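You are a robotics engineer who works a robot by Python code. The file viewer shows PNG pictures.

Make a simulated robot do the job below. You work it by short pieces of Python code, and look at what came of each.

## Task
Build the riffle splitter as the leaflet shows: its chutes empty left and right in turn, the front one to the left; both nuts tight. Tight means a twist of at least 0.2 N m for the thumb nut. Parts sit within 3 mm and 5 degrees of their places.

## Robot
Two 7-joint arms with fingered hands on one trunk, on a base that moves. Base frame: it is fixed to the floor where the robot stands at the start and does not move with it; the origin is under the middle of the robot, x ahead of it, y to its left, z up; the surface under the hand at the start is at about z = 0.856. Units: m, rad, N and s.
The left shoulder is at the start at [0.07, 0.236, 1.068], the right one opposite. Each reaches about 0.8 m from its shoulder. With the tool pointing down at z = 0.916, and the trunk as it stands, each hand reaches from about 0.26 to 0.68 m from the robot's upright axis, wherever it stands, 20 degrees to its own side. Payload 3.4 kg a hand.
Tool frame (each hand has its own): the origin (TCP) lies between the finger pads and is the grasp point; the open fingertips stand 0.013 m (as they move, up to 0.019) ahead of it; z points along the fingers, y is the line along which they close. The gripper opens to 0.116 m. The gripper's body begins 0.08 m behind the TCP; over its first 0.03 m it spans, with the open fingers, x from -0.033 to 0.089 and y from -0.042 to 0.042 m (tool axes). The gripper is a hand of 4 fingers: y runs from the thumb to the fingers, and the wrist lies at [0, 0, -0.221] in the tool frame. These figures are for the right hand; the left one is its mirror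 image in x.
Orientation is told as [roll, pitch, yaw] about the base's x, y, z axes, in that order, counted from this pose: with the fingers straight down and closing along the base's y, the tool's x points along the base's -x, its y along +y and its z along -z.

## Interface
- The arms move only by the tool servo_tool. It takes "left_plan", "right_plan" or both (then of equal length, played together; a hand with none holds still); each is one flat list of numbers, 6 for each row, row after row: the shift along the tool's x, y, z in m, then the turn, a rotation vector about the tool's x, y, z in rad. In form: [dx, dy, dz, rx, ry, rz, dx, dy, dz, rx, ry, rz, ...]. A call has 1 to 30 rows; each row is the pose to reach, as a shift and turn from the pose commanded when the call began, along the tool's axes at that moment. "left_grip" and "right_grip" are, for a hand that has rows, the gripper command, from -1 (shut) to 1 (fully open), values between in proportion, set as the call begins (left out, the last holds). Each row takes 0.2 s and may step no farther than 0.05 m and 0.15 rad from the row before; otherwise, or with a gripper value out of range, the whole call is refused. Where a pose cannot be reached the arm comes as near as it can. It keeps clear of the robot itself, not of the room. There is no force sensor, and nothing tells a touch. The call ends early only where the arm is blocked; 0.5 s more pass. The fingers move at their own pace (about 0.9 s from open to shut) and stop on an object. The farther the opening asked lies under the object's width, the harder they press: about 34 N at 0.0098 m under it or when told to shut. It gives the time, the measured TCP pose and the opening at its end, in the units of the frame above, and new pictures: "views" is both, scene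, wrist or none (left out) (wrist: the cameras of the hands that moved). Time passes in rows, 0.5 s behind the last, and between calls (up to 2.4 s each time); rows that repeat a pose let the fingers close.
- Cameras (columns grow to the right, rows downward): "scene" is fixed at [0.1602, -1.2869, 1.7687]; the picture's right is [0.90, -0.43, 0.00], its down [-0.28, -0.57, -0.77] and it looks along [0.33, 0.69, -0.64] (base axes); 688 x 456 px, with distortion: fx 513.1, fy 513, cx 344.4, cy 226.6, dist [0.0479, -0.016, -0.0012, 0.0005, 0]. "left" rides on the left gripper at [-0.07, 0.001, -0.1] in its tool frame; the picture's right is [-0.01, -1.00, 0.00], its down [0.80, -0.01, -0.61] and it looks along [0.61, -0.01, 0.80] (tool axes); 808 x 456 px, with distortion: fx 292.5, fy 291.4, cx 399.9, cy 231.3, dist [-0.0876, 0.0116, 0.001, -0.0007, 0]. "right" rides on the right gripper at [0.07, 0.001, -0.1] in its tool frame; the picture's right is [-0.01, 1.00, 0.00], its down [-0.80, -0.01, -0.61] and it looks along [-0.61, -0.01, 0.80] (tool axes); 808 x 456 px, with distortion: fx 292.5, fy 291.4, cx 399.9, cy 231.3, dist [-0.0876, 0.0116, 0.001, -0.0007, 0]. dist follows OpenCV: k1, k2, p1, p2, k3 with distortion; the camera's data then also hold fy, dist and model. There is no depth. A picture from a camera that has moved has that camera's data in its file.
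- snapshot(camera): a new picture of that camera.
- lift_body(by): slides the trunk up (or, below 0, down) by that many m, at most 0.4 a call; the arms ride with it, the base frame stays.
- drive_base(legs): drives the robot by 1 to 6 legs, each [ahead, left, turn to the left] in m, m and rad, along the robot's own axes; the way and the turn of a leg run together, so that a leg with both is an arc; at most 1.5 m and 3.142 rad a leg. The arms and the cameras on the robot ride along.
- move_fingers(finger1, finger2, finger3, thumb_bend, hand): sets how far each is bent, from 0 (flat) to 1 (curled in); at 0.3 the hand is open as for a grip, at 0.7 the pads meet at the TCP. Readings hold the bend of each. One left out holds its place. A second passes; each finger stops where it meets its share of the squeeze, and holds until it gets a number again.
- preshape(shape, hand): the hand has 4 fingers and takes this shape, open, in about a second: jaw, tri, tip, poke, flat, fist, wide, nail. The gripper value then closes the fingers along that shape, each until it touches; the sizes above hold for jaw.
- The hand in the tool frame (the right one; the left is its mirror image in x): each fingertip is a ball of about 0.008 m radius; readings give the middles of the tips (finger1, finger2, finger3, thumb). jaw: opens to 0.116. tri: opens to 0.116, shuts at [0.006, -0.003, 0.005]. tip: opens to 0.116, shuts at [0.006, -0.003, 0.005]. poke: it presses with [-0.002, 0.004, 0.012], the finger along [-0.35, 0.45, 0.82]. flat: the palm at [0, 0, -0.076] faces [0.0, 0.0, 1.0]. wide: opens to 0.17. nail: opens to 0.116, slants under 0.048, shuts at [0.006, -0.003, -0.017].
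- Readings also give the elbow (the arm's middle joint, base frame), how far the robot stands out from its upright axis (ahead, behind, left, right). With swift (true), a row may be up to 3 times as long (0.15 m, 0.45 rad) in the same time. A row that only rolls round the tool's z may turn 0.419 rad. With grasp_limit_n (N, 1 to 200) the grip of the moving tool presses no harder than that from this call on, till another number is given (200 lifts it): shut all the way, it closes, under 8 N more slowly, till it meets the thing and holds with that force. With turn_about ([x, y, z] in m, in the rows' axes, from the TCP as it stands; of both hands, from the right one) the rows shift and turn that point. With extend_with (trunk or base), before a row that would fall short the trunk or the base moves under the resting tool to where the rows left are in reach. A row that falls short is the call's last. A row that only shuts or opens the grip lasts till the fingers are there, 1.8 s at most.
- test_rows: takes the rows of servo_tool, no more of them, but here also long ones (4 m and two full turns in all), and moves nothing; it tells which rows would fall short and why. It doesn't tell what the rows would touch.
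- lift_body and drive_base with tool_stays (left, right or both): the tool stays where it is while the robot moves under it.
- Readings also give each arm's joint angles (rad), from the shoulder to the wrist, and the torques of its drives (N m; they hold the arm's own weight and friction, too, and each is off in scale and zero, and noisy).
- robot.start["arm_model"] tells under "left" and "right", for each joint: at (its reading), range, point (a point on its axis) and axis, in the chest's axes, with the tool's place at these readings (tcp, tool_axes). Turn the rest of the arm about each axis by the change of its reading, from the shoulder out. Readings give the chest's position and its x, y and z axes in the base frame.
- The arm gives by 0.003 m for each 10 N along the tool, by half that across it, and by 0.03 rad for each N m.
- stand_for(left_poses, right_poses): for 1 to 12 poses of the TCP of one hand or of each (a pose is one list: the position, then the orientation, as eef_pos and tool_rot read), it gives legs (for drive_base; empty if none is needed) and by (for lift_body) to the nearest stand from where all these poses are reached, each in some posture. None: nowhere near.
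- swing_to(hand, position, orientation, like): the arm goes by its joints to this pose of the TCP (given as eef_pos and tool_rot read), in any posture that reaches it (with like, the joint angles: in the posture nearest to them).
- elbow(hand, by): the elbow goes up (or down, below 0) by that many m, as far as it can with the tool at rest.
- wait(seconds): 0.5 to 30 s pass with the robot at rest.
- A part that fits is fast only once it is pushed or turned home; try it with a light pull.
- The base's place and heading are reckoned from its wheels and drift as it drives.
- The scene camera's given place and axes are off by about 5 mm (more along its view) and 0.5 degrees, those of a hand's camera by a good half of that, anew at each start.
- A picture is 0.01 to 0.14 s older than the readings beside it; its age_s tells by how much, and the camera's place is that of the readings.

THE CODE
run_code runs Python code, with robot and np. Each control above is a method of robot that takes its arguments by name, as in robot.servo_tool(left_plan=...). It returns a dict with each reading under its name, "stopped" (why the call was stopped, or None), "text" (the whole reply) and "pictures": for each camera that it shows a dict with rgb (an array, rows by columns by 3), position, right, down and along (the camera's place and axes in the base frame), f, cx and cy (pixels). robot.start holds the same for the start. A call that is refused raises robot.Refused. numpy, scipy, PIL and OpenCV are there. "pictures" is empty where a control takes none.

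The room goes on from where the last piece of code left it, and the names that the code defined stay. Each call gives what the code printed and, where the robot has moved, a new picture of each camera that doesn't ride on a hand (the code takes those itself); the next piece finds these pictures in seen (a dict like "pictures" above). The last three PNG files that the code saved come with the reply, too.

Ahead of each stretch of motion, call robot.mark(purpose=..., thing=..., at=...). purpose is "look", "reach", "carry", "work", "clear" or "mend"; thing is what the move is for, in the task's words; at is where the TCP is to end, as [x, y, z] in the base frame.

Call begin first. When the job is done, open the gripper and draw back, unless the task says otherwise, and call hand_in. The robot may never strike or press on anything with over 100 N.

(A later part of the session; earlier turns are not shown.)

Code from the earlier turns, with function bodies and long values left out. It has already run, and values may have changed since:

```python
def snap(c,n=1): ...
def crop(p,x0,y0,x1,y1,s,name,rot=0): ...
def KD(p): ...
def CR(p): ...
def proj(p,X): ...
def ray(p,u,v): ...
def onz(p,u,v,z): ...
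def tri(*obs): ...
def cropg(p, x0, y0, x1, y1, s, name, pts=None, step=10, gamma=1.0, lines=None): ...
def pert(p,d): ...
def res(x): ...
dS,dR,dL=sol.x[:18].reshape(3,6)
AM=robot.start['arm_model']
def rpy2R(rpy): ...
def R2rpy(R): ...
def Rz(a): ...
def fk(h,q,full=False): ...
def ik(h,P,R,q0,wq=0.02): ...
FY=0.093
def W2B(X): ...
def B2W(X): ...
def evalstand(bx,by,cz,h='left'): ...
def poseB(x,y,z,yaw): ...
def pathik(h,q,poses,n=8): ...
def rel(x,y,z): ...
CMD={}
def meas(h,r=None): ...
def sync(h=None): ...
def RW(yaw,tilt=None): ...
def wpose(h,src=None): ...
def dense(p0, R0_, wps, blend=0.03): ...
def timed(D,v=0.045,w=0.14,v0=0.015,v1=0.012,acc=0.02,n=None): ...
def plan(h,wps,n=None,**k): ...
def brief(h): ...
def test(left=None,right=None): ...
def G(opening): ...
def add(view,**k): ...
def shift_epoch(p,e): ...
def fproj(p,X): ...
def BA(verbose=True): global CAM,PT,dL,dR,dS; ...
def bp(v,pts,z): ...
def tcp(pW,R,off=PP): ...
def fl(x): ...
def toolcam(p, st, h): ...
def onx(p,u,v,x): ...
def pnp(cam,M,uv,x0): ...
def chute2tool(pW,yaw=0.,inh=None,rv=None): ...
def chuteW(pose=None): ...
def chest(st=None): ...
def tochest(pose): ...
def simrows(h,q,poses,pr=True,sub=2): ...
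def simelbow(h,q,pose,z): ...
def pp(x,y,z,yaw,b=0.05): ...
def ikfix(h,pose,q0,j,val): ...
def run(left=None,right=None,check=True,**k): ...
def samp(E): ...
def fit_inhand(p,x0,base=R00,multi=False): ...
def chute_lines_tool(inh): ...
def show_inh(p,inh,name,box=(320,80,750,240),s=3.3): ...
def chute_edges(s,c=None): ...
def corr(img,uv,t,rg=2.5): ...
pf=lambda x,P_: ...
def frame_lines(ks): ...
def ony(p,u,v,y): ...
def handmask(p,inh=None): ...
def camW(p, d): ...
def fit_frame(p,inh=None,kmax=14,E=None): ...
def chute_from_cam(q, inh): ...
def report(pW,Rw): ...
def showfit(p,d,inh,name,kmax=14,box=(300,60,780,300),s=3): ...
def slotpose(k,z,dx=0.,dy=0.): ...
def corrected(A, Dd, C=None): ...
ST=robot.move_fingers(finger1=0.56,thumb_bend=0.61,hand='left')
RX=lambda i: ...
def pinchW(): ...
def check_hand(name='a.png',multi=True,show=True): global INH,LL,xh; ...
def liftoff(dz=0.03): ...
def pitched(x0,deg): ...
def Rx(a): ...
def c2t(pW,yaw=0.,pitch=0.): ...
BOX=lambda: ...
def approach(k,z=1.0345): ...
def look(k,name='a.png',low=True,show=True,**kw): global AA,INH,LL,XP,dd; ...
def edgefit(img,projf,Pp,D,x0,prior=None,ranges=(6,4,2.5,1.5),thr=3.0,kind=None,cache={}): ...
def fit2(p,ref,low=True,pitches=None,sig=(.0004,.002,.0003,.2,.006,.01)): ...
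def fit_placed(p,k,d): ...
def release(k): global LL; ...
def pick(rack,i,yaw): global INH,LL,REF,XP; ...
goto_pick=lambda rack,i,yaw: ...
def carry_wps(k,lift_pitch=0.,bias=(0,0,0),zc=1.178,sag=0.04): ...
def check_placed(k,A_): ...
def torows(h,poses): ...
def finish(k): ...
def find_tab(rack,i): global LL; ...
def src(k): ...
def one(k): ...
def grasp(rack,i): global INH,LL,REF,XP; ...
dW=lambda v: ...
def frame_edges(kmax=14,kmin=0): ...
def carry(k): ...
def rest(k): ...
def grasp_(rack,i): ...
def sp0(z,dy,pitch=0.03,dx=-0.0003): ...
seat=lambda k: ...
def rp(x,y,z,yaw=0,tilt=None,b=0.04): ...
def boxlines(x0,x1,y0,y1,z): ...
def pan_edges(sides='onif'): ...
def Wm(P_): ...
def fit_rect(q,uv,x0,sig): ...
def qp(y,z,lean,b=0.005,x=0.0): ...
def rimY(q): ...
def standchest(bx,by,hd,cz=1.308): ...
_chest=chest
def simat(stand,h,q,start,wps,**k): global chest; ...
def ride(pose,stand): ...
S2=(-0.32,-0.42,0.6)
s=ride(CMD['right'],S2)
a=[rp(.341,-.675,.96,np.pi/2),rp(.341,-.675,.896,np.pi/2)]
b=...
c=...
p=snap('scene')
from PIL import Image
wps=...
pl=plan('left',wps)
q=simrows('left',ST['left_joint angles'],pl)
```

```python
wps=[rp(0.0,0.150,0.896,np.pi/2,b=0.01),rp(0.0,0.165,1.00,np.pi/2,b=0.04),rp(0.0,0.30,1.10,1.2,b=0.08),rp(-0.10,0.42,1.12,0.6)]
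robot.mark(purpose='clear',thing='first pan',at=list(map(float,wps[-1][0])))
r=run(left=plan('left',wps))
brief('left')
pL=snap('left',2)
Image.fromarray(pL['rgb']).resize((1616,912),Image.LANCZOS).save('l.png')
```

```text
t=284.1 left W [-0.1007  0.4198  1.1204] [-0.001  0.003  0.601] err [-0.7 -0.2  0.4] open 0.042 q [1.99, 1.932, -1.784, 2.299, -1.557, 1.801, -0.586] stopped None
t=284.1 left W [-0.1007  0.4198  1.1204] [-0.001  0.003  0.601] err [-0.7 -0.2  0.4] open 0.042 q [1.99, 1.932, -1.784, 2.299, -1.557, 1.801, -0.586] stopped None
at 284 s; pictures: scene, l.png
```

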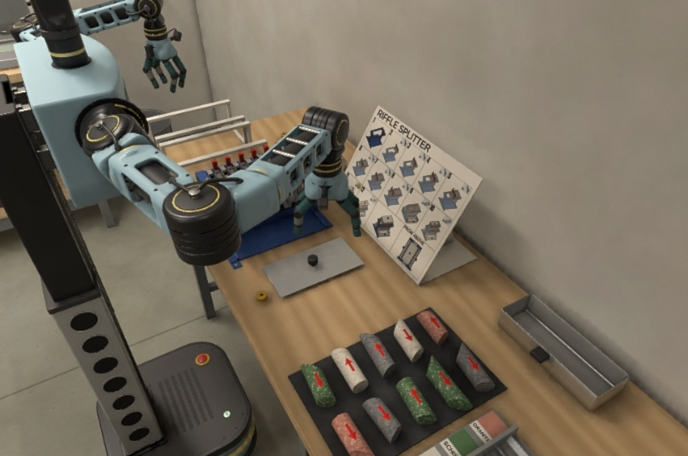

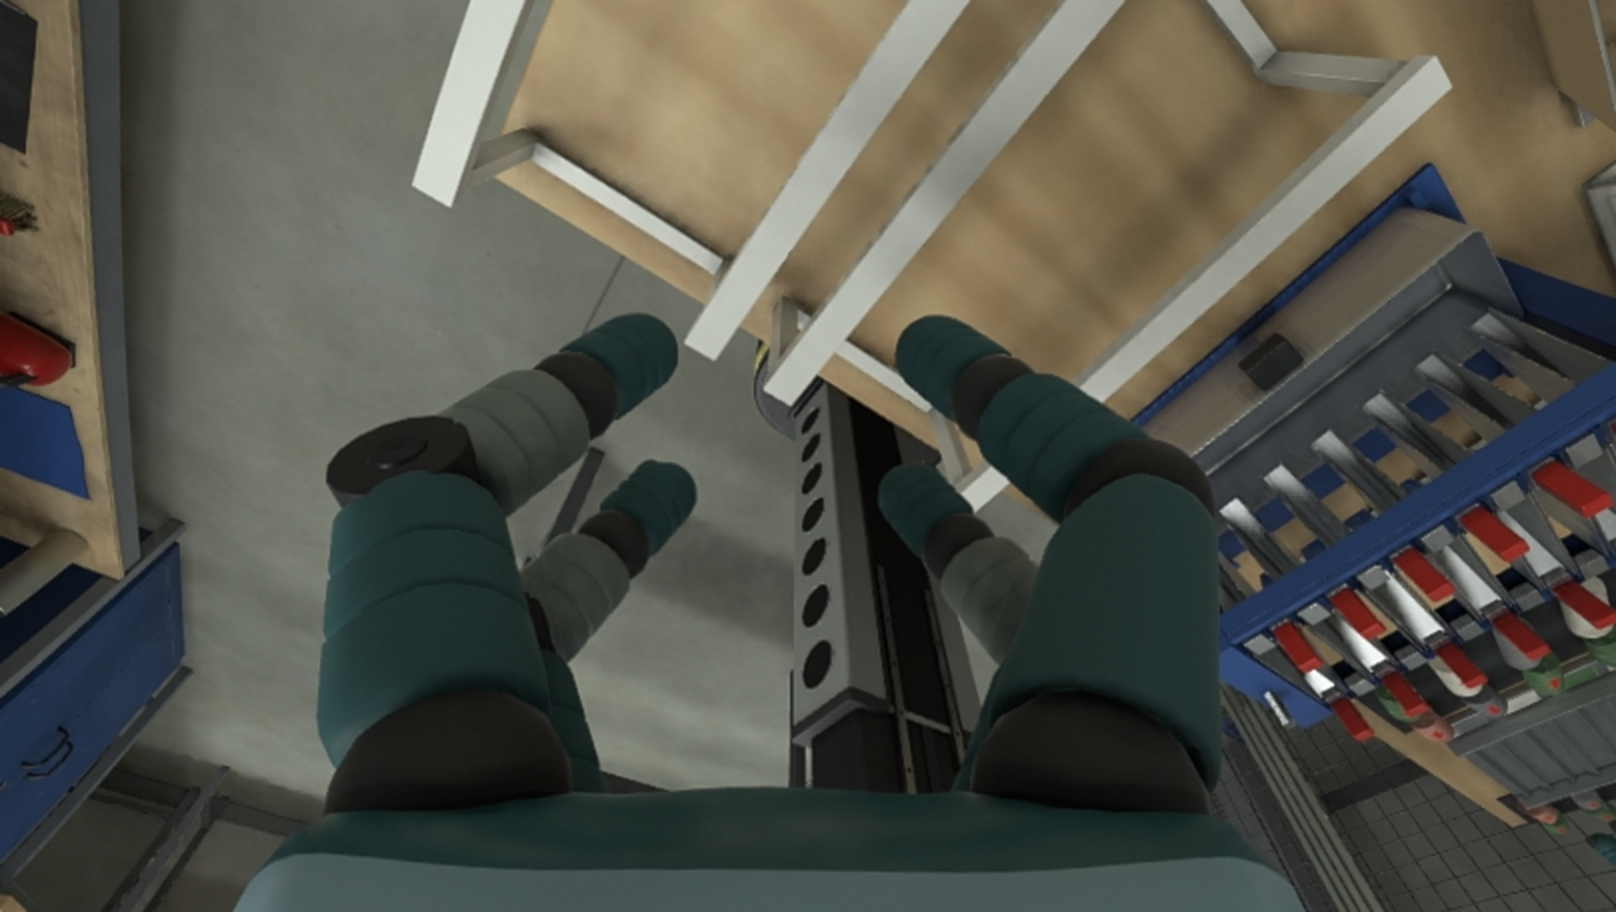

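```python
p=snap('scene',3); ps=pert(p,dS)
print(ST['stands out'], ST['robot x, y, heading'])
for uv in [(302,445),(303,455),(205,300),(210,317)]:
    d=ray(ps,*uv); 
    print(uv,[B2W(onz(ps,*uv,z)).round(3) for z in (0,0.3,0.6,0.8)])
cropg(ps,150,250,400,456,5,'c.png',gamma=0.6)
```

```text
[0.465, 0.263, 0.564, 0.571] [0.0419, -0.2113, 0.098]
(302, 445) [array([-0.048, -0.213,  0.   ]), array([-0.104, -0.359,  0.3  ]), array([-0.16 , -0.505,  0.6  ]), array([-0.198, -0.602,  0.8  ])]
(303, 455) [array([-0.061, -0.246,  0.   ]), array([-0.115, -0.387,  0.3  ]), array([-0.169, -0.527,  0.6  ]), array([-0.205, -0.621,  0.8  ])]
(205, 300) [array([-0.122,  0.626,  0.   ]), array([-0.165,  0.338,  0.3  ]), array([-0.209,  0.05 ,  0.6  ]), array([-0.238, -0.143,  0.8  ])]
(210, 317) [array([-0.135,  0.518, -0.   ]), array([-0.177,  0.248,  0.3  ]), array([-0.218, -0.022,  0.6  ]), array([-0.245, -0.202,  0.8  ])]
at 284 s; pictures: c.png
```

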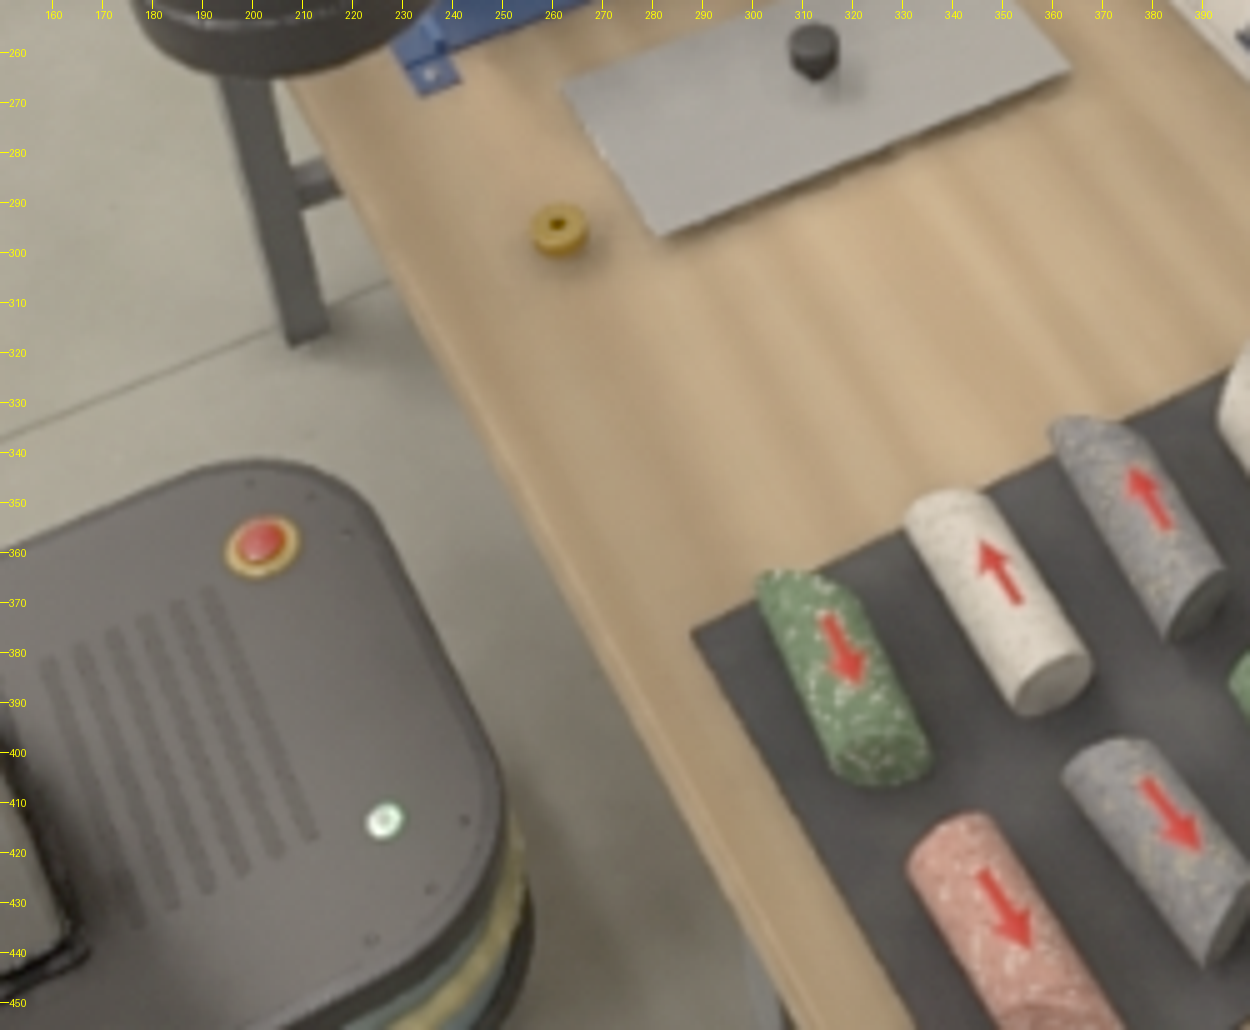

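```python
p=snap('scene',8); ps=pert(p,dS)
L=[]
for (lx,ly) in [(-0.135,0.52),(-0.135,-0.47)]:
    for sx in(-.02,.02):
        for sy in (-.02,.02):
            L.append((W2B([lx+sx,ly+sy,0]),W2B([lx+sx,ly+sy,0.8])))
cropg(ps,270,400,340,456,16,'c.png',gamma=0.6,step=5)
cropg(ps,150,220,400,456,4,'c2.png',gamma=0.6,lines=L)
print(robot.start['pictures'].keys())
s=robot.start['pictures']
W_=max(v['rgb'].shape[1] for v in s.values())
im=Image.new('RGB',(808*2,456*2))
im.paste(Image.fromarray(s['scene']['rgb']),(0,0)); 
if 'left' in s: im.paste(Image.fromarray(s['left']['rgb']),(0,456)); im.paste(Image.fromarray(s['right']['rgb']),(808,456))
im.paste(Image.fromarray(snap('right')['rgb']),(808,0))
im.save('st.png')
print(list(CAM.keys()))
```

```text
dict_keys(['scene', 'right', 'left'])
['S0', 'R0', 'L0', 'L1', 'R1', 'L2', 'R2', 'L3', 'L8', 'L10']
at 284 s; pictures: c.png, c2.png, st.png
```

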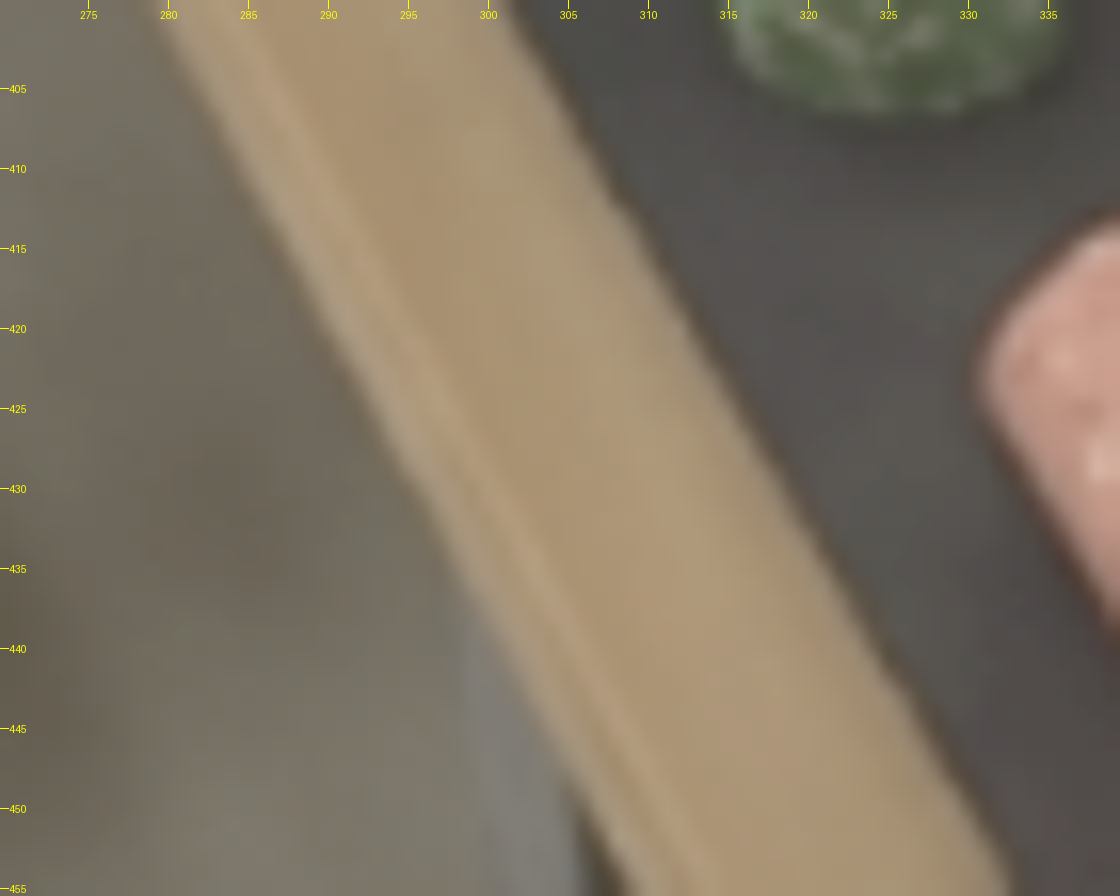

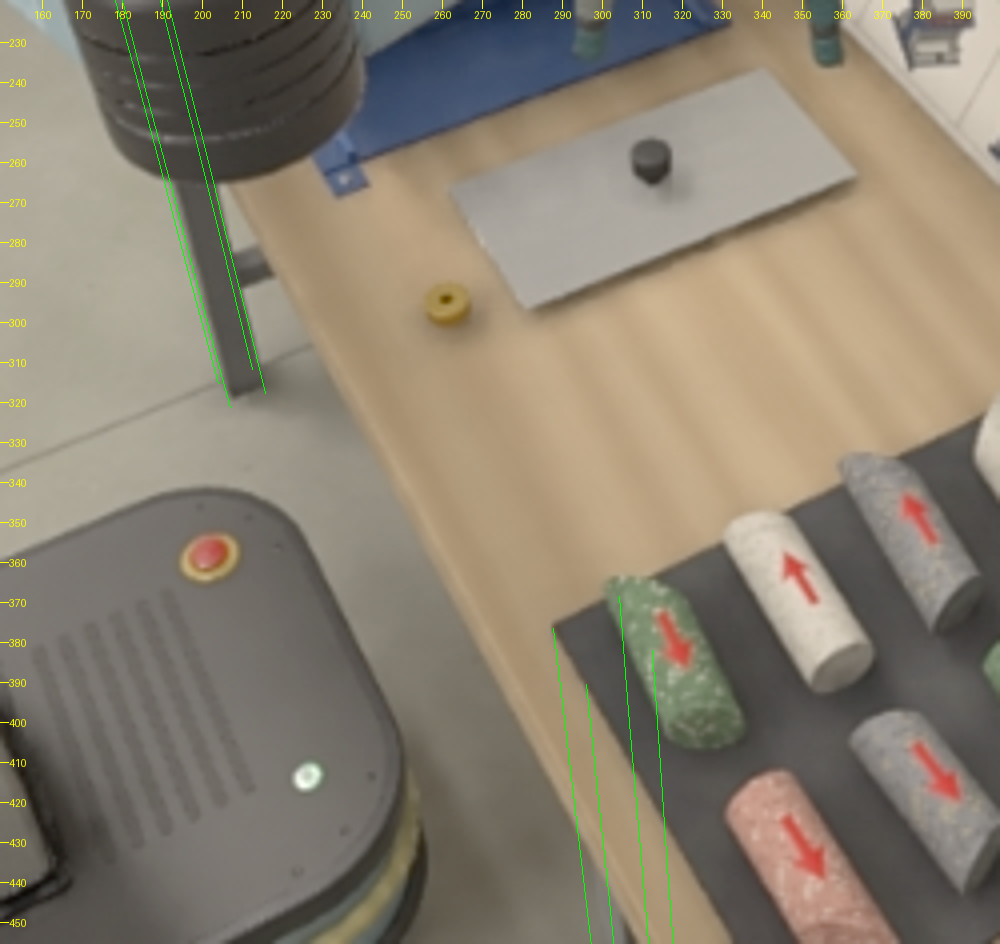

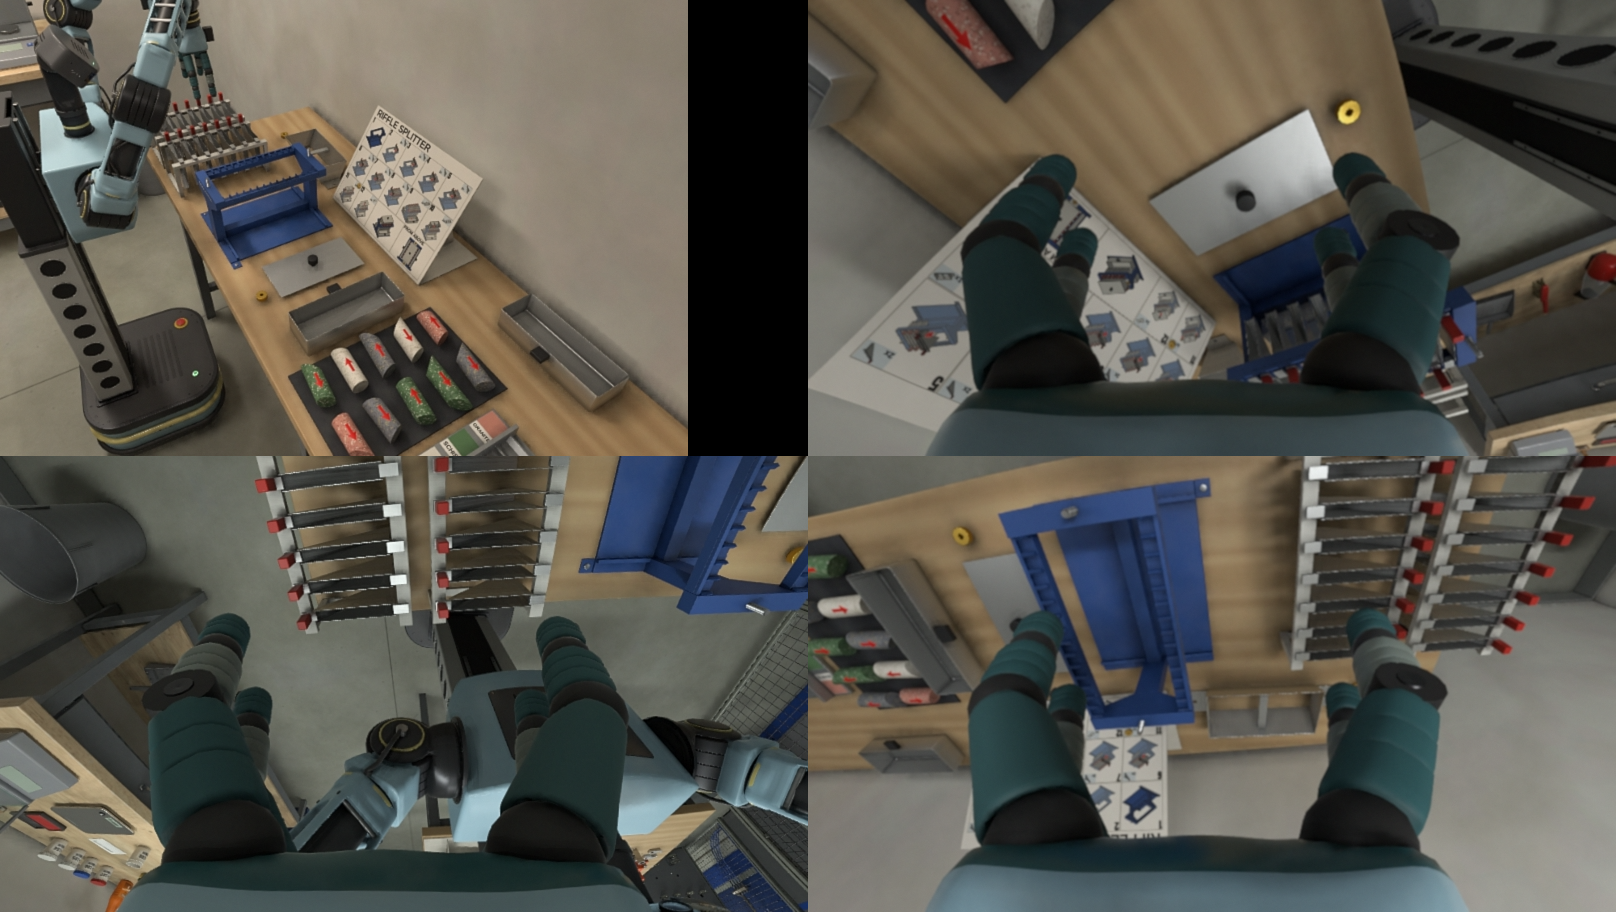

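```python
def onWx(p,u,v,x):
    o=B2W(p['position']); d=Rz(-FY)@ray(p,u,v); d=d if np.ndim(d)==1 else d
    return o+d*(x-o[0])/d[0]
print(ray(ps,300,450))
for x in(-0.16,-0.15,-0.14):
    print(x,onWx(ps,299.5,450,x).round(3),onWx(ps,305.6,455,x).round(3))
print('far leg foot',bp(ps,[(207,319),(215.5,316.5)],0))
def rsq(cx,cy,hd,hx,hy,r,z):
    pts=[]
    for k,(sx,sy) in enumerate([(1,1),(-1,1),(-1,-1),(1,-1)]):
        for a in np.linspace(0,np.pi/2,5)+k*np.pi/2:
            v=np.array([sx*(hx-r)+r*np.cos(a),sy*(hy-r)+r*np.sin(a),0]); v=Rz(hd)@v
            pts.append(W2B([cx+v[0],cy+v[1],z]))
    return [(pts[i],pts[(i+1)%len(pts)]) for i in range(len(pts))]
s0=pert(CAM['S0'],np.zeros(6)) 
b0=B2W([0,0,0]); print(b0, robot.start['stands out'])
L=rsq(b0[0],b0[1],-FY,0.263,0.263,0.11,0.06)+rsq(b0[0],b0[1],-FY,0.24,0.24,0.10,0.27)
cropg(pert(robot.start['pictures']['scene'],dS),40,280,260,456,6,'c.png',gamma=0.6,lines=L)
```

```text
[ 0.1186  0.4404 -0.89  ]
-0.16 [-0.16  -0.484  0.54 ] [-0.16  -0.521  0.58 ]
-0.15 [-0.15  -0.457  0.484] [-0.15  -0.496  0.525]
-0.14 [-0.14  -0.43   0.428] [-0.14  -0.47   0.471]
far leg foot [[-0.1505  0.5135  0.    ]
 [-0.1135  0.508   0.    ]]
[-0.4203  0.2141  0.    ] [0.427, 0.263, 0.452, 0.354]
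at 284 s; pictures: c.png
```

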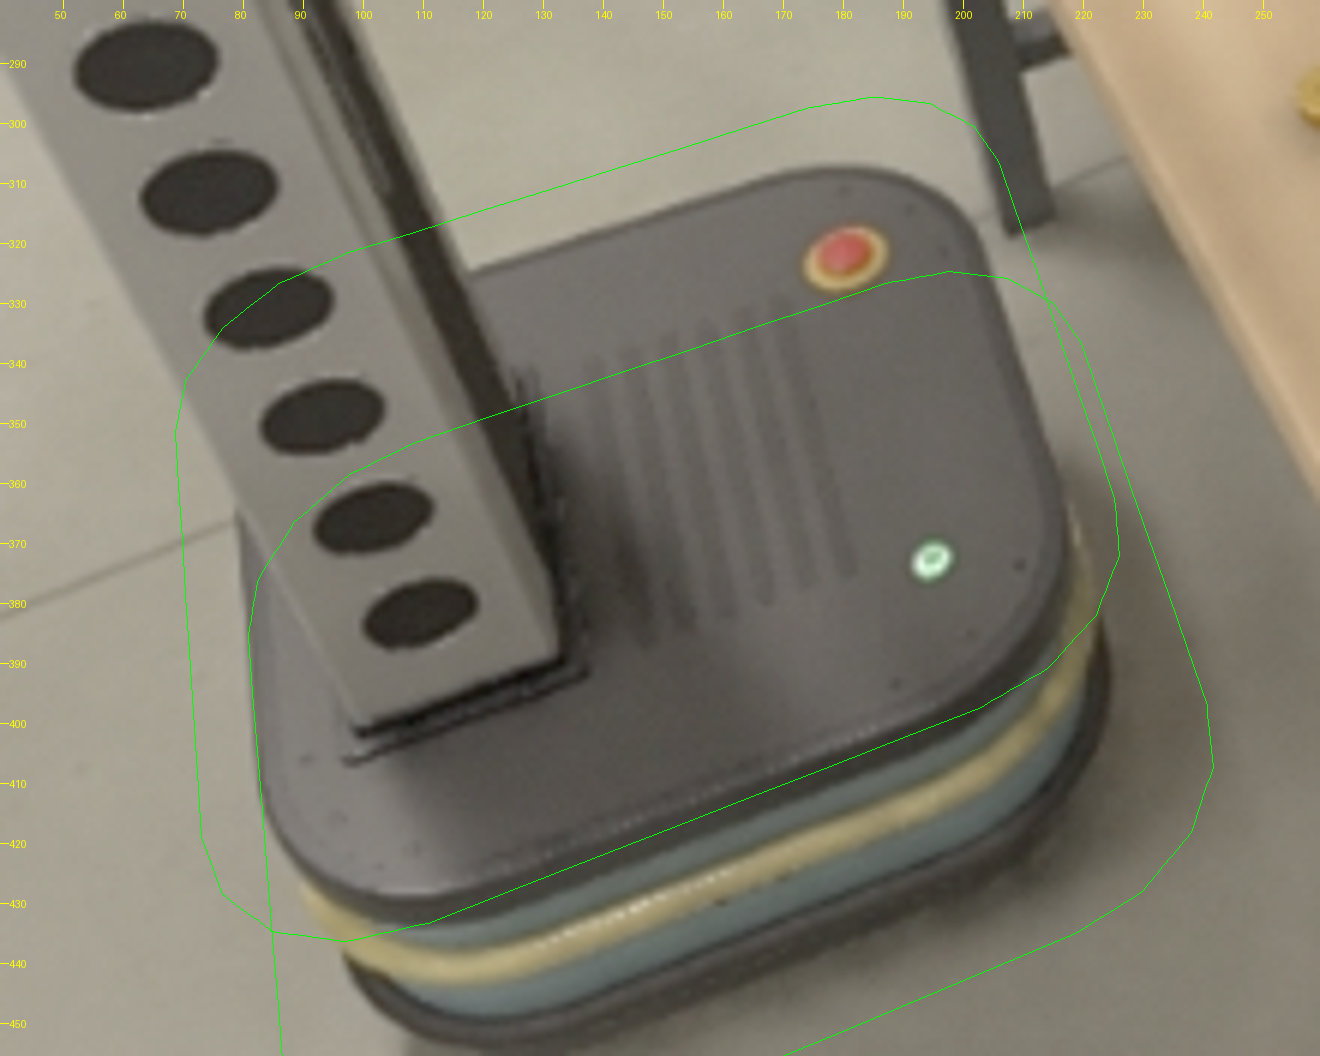

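```python
s0=pert(robot.start['pictures']['scene'],dS)
for z in (0.02,0.05):
    print(z,np.array([onz(s0,u,v,z)[:2] for u,v in [(97,441),(105,450),(125,454),(160,441),(205,423),(220,410),(224,392)]]).round(3).tolist())
for z in (0.2,0.25,0.3):
    print(z,np.array([onz(s0,u,v,z)[:2] for u,v in [(83,410),(105,429),(150,416),(200,397),(216,365),(203,320),(180,307),(120,324)]]).round(3).tolist())
```

```text
0.02 [[-0.237, -0.075], [-0.214, -0.122], [-0.154, -0.167], [-0.038, -0.171], [0.119, -0.173], [0.181, -0.146], [0.214, -0.078]]
0.05 [[-0.23, -0.096], [-0.208, -0.142], [-0.149, -0.186], [-0.035, -0.19], [0.12, -0.192], [0.181, -0.165], [0.213, -0.099]]
0.2 [[-0.228, -0.066], [-0.169, -0.168], [-0.033, -0.184], [0.13, -0.186], [0.211, -0.083], [0.217, 0.144], [0.149, 0.25], [-0.076, 0.261]]
0.25 [[-0.216, -0.105], [-0.159, -0.203], [-0.027, -0.219], [0.131, -0.22], [0.209, -0.121], [0.215, 0.098], [0.15, 0.201], [-0.068, 0.212]]
0.3 [[-0.203, -0.143], [-0.148, -0.239], [-0.021, -0.254], [0.132, -0.255], [0.208, -0.159], [0.213, 0.053], [0.15, 0.152], [-0.061, 0.163]]
at 284 s; pictures: none, as the robot has not moved
```

```python
print(np.array(AM['right']['range']).round(2).tolist())
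_,_,pts=fk('right',ST['right_joint angles'],True); print(pts.round(3)); print(np.linalg.norm(pts[3]-pts[1]),np.linalg.norm(pts[5]-pts[3]))
LEG=[(-0.152,-0.45),(-0.11,-0.45),(-0.152,-0.51),(-0.11,-0.51)]
def clear(st,pts=LEG):
    out=[]
    for q in pts:
        v=Rz(-st[2])@np.array([q[0]-st[0],q[1]-st[1],0]); d=np.abs(v[:2])-np.array([0.235-0.1,0.22-0.1])
        out.append(np.linalg.norm(np.maximum(d,0))+min(max(d),0)-0.1)
    return min(out)
qR=ST['right_joint angles']
for stand in [(-0.27,-0.21,0.5),(-0.29,-0.22,0.6),(-0.25,-0.19,0.3),(-0.31,-0.23,0.75),(-0.42,-0.55,1.57),(-0.43,-0.5,1.3)]:
    print(stand,'leg clearance',round(clear(stand),3))
    st=ride(CMD['right'],stand); print('  rides to',B2W(st[0]).round(3))
    a=rp(0.341,-0.675,0.96,np.pi/2); b=rp(0.341,-0.675,0.8955,np.pi/2)
    q=simat(stand,'right',qR,st,[a,b])
    c=rp(-0.047,-0.133,0.903,np.pi)
    q=simat(stand,'right',q,b[:2],[rp(0.341,-0.675,0.965,np.pi/2),rp(0.10,-0.58,0.965,2.2),rp(-0.047,-0.35,0.965,np.pi),rp(-0.047,-0.16,0.95,np.pi),c])
    d=rp(0,-0.173,0.895,np.pi/2,[0.35,0,0])
    q=simat(stand,'right',q,c[:2],[rp(-0.047,-0.15,0.96,np.pi),rp(0,-0.2,0.96,np.pi/2,[0.35,0,0]),d])
```

```text
[[-1.15, 2.97], [-0.4, 2.57], [-2.57, 2.57], [0.03, 2.51], [-2.86, 2.86], [-2.01, 2.01], [-3.0, 3.0]]
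[[ 0.068 -0.17   0.   ]
 [ 0.068 -0.237  0.   ]
 [ 0.075 -0.318  0.003]
 [ 0.118 -0.507  0.009]
 [ 0.215 -0.478  0.012]
 [ 0.388 -0.367  0.016]
 [ 0.389 -0.366 -0.039]]
0.27500093333130177 0.30480689855529597
(-0.27, -0.21, 0.5) leg clearance 0.047
  rides to [ 0.247 -0.342  1.101]
[ 1.36  1.34 -2.25  0.75 -0.88  0.97 -0.29] maxerr 0.0008 0.004 elbow [ 0.15 -0.5  -0.04]
[ 1.19  0.42 -1.96  2.19 -2.18  1.37  0.83] maxerr 0.0592 0.286 elbow [ 0.31 -0.32 -0.11]
[ 0.87  1.01 -1.81  2.4  -2.64  1.03  2.12] maxerr 0.0171 0.065 elbow [ 0.19 -0.45 -0.11]
(-0.29, -0.22, 0.6) leg clearance 0.048
  rides to [ 0.237 -0.299  1.101]
[ 1.32  1.38 -2.36  0.67 -0.68  0.96 -0.38] maxerr 0.0014 0.007 elbow [ 0.13 -0.5  -0.04]
[ 1.21  0.54 -1.96  2.22 -2.17  1.33  0.85] maxerr 0.0594 0.287 elbow [ 0.3  -0.35 -0.1 ]
[ 0.91  1.11 -1.84  2.41 -2.65  0.98  2.17] maxerr 0.019 0.073 elbow [ 0.18 -0.47 -0.1 ]
(-0.25, -0.19, 0.3) leg clearance 0.057
  rides to [ 0.23  -0.422  1.101]
[ 1.27  1.09 -2.01  0.62 -1.04  1.06 -0.28] maxerr 0.0006 0.003 elbow [ 0.21 -0.47 -0.06]
[ 1.14  0.28 -1.94  2.14 -2.19  1.42  0.72] maxerr 0.051 0.249 elbow [ 0.31 -0.29 -0.12]
[ 0.8   0.87 -1.72  2.35 -2.57  1.1   1.92] maxerr 0.0071 0.027 elbow [ 0.21 -0.43 -0.14]
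(-0.31, -0.23, 0.75) leg clearance 0.049
  rides to [ 0.223 -0.23   1.101]
[ 1.2   1.45 -2.52  0.58 -0.32  0.95 -0.53] maxerr 0.0049 0.022 elbow [ 0.11 -0.51 -0.04]
[ 1.06  0.76 -1.82  2.28 -2.25  1.39  0.81] maxerr 0.0618 0.298 elbow [ 0.25 -0.4  -0.11]
[ 0.79  1.29 -1.75  2.45 -2.69  0.92  2.22] maxerr 0.0258 0.103 elbow [ 0.14 -0.49 -0.08]
(-0.42, -0.55, 1.57) leg clearance 0.048
  rides to [-0.056 -0.16   1.101]
[ 2.18  2.14 -2.28  0.23 -1.47  1.2  -0.24] maxerr 0.0051 0.026 elbow [-0.03 -0.48 -0.09]
[ 1.28  1.25 -1.8   1.74 -1.76  1.09  0.55] maxerr 0.1512 0.789 elbow [ 0.17 -0.49 -0.04]
[ 1.26  1.61 -1.97  2.   -2.19  0.64  2.28] maxerr 0.0002 0.001 elbow [ 0.08 -0.51 -0.02]
(-0.43, -0.5, 1.3) leg clearance 0.034
  rides to [ 0.025 -0.221  1.101]
[ 2.6   1.99 -2.45  0.31 -1.79  1.25 -0.17] maxerr 0.0033 0.017 elbow [ 0.04 -0.49 -0.09]
[ 1.24  0.96 -1.71  1.67 -1.82  1.18  0.5 ] maxerr 0.0067 0.032 elbow [ 0.24 -0.44 -0.06]
[ 1.09  1.34 -1.72  1.96 -2.16  0.74  2.16] maxerr 0.0001 0.001 elbow [ 0.14 -0.5  -0.05]
at 284 s; pictures: none, as the robot has not moved
```

```python
def onWy(p,u,v,y):
    o=B2W(p['position']); d=Rz(-FY)@ray(p,u,v); return o+d*(y-o[1])/d[1]
print('leaflet br',bp(ps,[(419,284)],0.855),'tr',[onWy(ps,483,178,y).round(3) for y in(-0.40,-0.42)])
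print('tray',[bp(ps,[(515,427),(490,411),(435,452)],z).round(3).tolist() for z in(0.86,0.90,0.93)])
A=(-0.24,-0.205,0.27); S3=(-0.35,-0.01,-0.12)
print(clear(A))
st=ride(CMD['right'],A); print('right rides to',B2W(st[0]).round(3),'left',B2W(ride(CMD['left'],A)[0]).round(3))
a=rp(0.341,-0.675,0.96,np.pi/2); b=rp(0.341,-0.675,0.8955,np.pi/2)
q=simat(A,'right',qR,st,[a,b])
up=rp(0.30,-0.66,0.99,np.pi/2+0.5)
q=simat(A,'right',q,b[:2],[rp(0.341,-0.675,0.96,np.pi/2),up])
def ride2(pose,s0,s1):
    c0,A0=standchest(*s0); c1,A1=standchest(*s1); T=A1@A0.T
    return c1+T@(pose[0]-c0),T@pose[1]
st=ride2(up,A,S3); print(B2W(st[0]))
c=rp(-0.047,-0.133,0.903,np.pi)
q=simat(S3,'right',q,st,[rp(-0.02,-0.40,0.965,2.8),rp(-0.04,-0.25,0.96,np.pi),rp(-0.047,-0.16,0.95,np.pi),c])
d=rp(0,-0.173,0.895,np.pi/2,[0.35,0,0])
q=simat(S3,'right',q,c[:2],[rp(-0.047,-0.15,0.96,np.pi),rp(0,-0.2,0.96,np.pi/2,[0.35,0,0]),d])
q=simat(S3,'right',q,d[:2],[rp(0,-0.097,0.895,np.pi/2,[0.35,0,0])])
```

```text
leaflet br [[ 0.2229 -0.4116  0.855 ]] tr [array([ 0.383, -0.4  ,  1.106]), array([ 0.36 , -0.42 ,  1.126])]
tray [[[0.151, -0.802, 0.86], [0.134, -0.754, 0.86], [-0.008, -0.765, 0.86]], [[0.128, -0.814, 0.9], [0.111, -0.768, 0.9], [-0.024, -0.778, 0.9]], [[0.111, -0.823, 0.93], [0.094, -0.779, 0.93], [-0.036, -0.789, 0.93]]]
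0.03959623603826032
right rides to [ 0.233 -0.451  1.101] left [-0.069  0.275  1.121]
[ 1.33  1.12 -2.04  0.79 -1.13  1.03 -0.16] maxerr 0.0005 0.003 elbow [ 0.2  -0.47 -0.05]
[ 1.67  1.49 -1.99  1.34 -1.49  1.26 -0.39] maxerr 0.0003 0.001 elbow [ 0.12 -0.51 -0.01]
[-0.0235 -0.6361  0.99  ]
[ 1.37  0.58 -2.01  2.08 -2.01  1.2  -0.07] maxerr 0.0001 0.001 elbow [ 0.3  -0.36 -0.06]
[ 1.23  0.91 -1.85  1.95 -1.77  0.86  0.92] maxerr 0.0001 0.0 elbow [ 0.24 -0.44 -0.07]
[ 1.2   0.68 -1.84  1.91 -1.88  0.89  1.15] maxerr 0.0001 0.001 elbow [ 0.28 -0.39 -0.09]
at 284 s; pictures: none, as the robot has not moved
```

```python
def standnow():
    x,y,h=ST['robot x, y, heading']; w=B2W([x,y,0]); return (w[0],w[1],h-FY)
def legto(s):
    c=standnow(); t=s[2]-c[2]; d=Rz(-c[2]-t/2)@np.array([s[0]-c[0],s[1]-c[1],0]); k=np.sinc(t/2/np.pi)
    return [float(d[0]/k),float(d[1]/k),float(t)]
A=(-0.235,-0.195,0.27); print(clear(A),standnow(),legto(A))
robot.mark(purpose='reach',thing='second pan',at=list(map(float,W2B([0.341,-0.675,0.8955]))))
r=robot.drive_base(legs=[legto(A)]); ST=r; sync(); print(r['stopped'],standnow()); brief('right'); brief('left')
print(r['text'][:600])
pR=snap('right',3); q=pert(pR,dR)
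cropg(q,0,0,808,456,2,'r.png',step=50,lines=boxlines(0.297,0.386,-0.846,-0.600,0.909))
```

```text
0.047900287818475024 (np.float64(-0.39815694696297876), np.float64(-0.0002055564620627209), 0.0050000000000000044) [0.135312698106822, -0.21595070928871068, 0.265]
None (np.float64(-0.23255785027890483), np.float64(-0.18990384105477776), 0.26)
t=286.8 right W [ 0.2362 -0.4432  1.1009] [0.001 0.    1.265] err [0. 0. 0.] open 0.1043 q [1.951, 1.489, -1.915, 2.068, -1.525, 1.587, 1.141] stopped None
t=286.8 left W [-0.0577  0.2882  1.1196] [-0.001  0.003  0.861] err [0. 0. 0.] open 0.042 q [1.988, 1.932, -1.784, 2.299, -1.557, 1.801, -0.586] stopped None
time: 286.8
left_eef_pos: [0.3541, 0.1075, 1.1196]
left_tool_rot: [-0.001, 0.003, 0.954]
left_opening: 0.042
left_shape: tip
left_bend: [0.55, 0.55, 0.55, 0.55]
left_fingertips: [[-0.0184, 0.0291, 0.005], [0.0191, 0.0293, 0.0044], [0.0203, -0.0298, 0.0047], [-0.0182, -0.0294, 0.0053]]
left_joint angles: [1.988, 1.932, -1.784, 2.299, -1.557, 1.801, -0.586]
left_joint torques: [2.33, -4.03, 4.86, -0.18, 0.01, -0.1, 0.01]
left_elbow: [0.057, 0.0876, 1.2742]
right_eef_pos: [0.7147, -0.5935, 1.1009]
right_tool_rot: [0.001, 0.0, 1.358]
right_opening: 0.1043
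right_shape: jaw
right_bend: [0.34, 0.34,
at 287 s; pictures: scene, r.png
```

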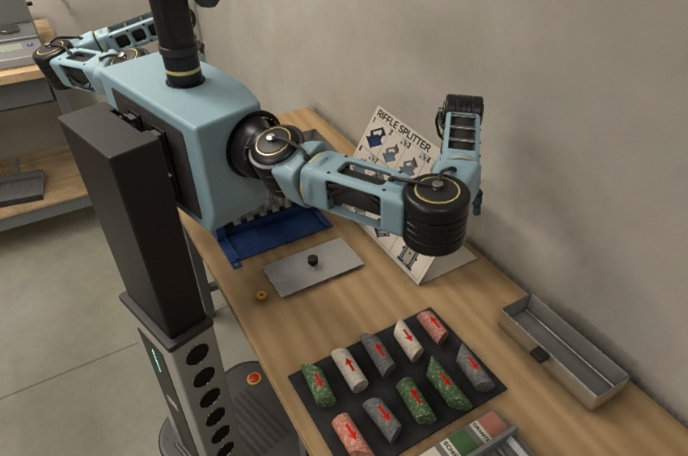

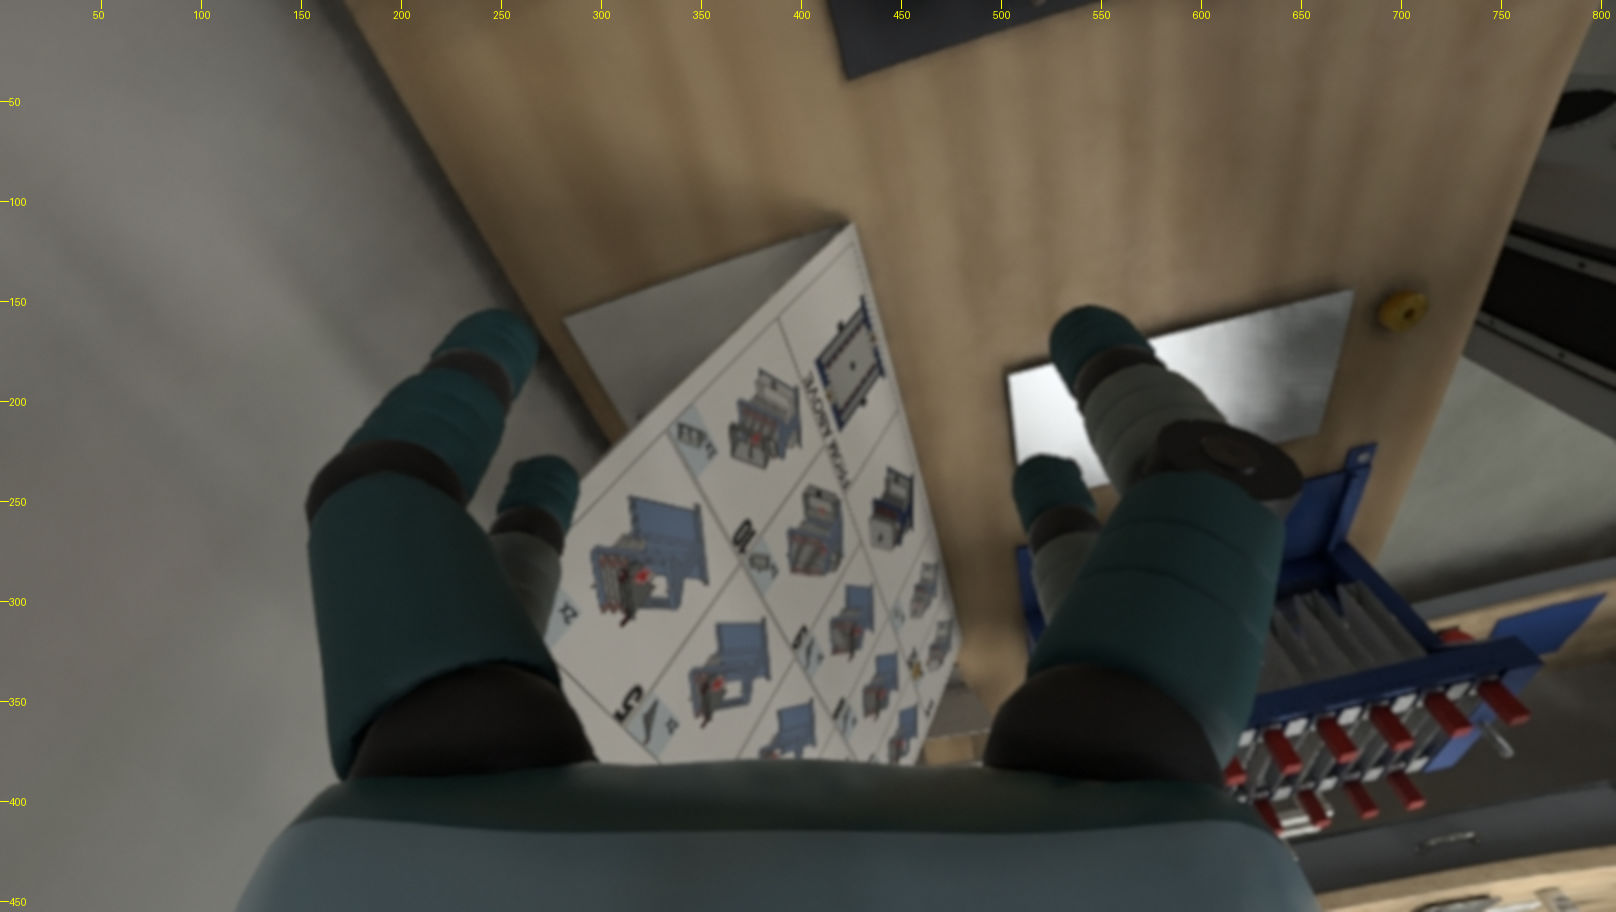

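```python
print(bp(q,[(425.5,110.5),(422.5,39.5)],0.855), bp(ps,[(419,284),(431,306.5)],0.857))
print(bp(q,[(704,156)],0.868),bp(ps,[(261,294.3)],0.868))
robot.mark(purpose='reach',thing='second pan',at=list(map(float,W2B([0.341,-0.675,0.8955]))))
r=run(right=plan('right',[rp(0.30,-0.60,1.04,1.5,b=0.06),rp(0.341,-0.675,0.965,np.pi/2)]))
pR=snap('right',4); q=pert(pR,dR)
cropg(q,0,0,808,456,2,'r.png',step=50,lines=boxlines(0.297,0.386,-0.846,-0.600,0.909))
```

```text
[[ 0.2139 -0.4118  0.855 ]
 [ 0.1972 -0.4832  0.855 ]] [[ 0.2216 -0.4131  0.857 ]
 [ 0.202  -0.4855  0.857 ]]
[[-0.1315 -0.2561  0.868 ]] [[-0.1282 -0.258   0.868 ]]
t=288.9 right W [ 0.3419 -0.6768  0.9626] [ 0.002 -0.001  1.575] err [ 0.9 -1.8 -2.4] open 0.1043 q [1.574, 1.267, -2.065, 0.958, -1.269, 1.176, -0.113] stopped None
at 289 s; pictures: scene, r.png
```

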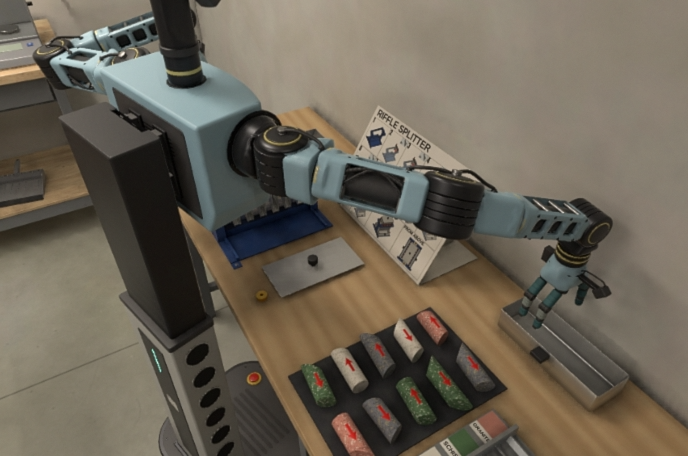

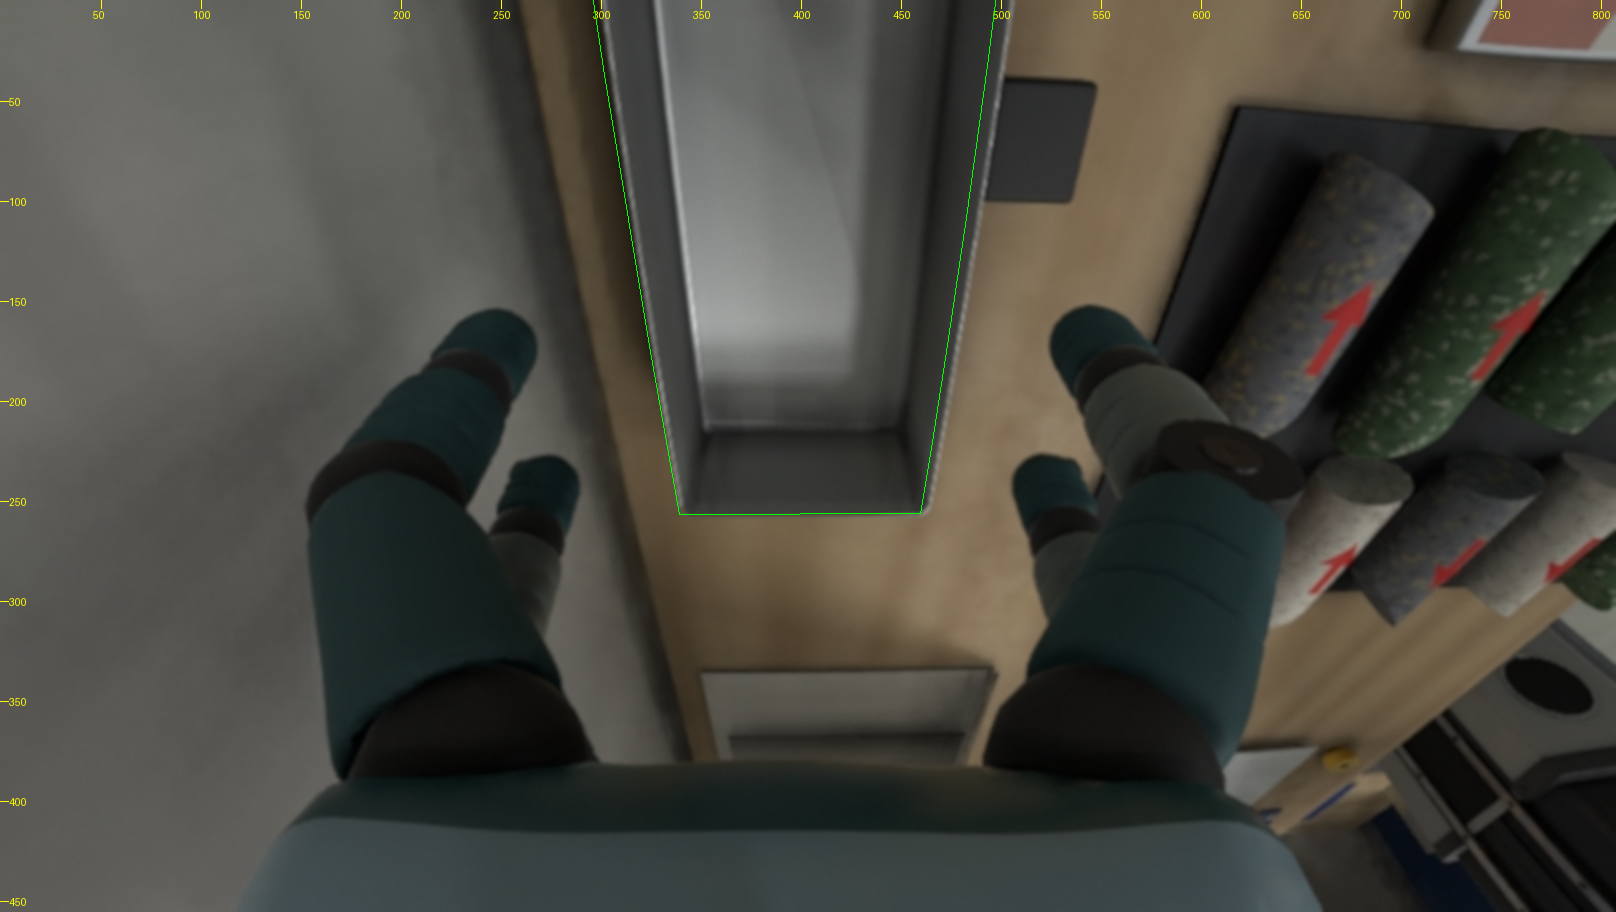

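```python
P=bp(q,[(340,256.8),(464.5,256.3),(301.5,1),(506,1)],0.909); print(P)
print(bp(q,[(501,38),(547.5,41),(535,100.5),(492,100)],0.905))
print(bp(q,[(501,38),(547.5,41),(535,100.5),(492,100)],0.900))
print(B2W(meas('right')[0]), ST['right_fingertips'])
cropg(q,280,0,580,290,4,'r.png',step=10)
```

```text
[[ 0.3854 -0.6001  0.909 ]
 [ 0.2936 -0.5997  0.909 ]
 [ 0.3838 -0.7535  0.909 ]
 [ 0.293  -0.7531  0.909 ]]
[[ 0.2917 -0.738   0.905 ]
 [ 0.2684 -0.7376  0.905 ]
 [ 0.268  -0.709   0.905 ]
 [ 0.2915 -0.7087  0.905 ]]
[[ 0.2902 -0.7378  0.9   ]
 [ 0.2662 -0.7373  0.9   ]
 [ 0.2657 -0.7079  0.9   ]
 [ 0.29   -0.7076  0.9   ]]
[ 0.3419 -0.6768  0.9626] [[0.0189, 0.0596, 0.0039], [-0.0187, 0.0596, 0.0036], [-0.0194, -0.0596, 0.0053], [0.0193, -0.0603, 0.0053]]
at 289 s; pictures: r.png
```

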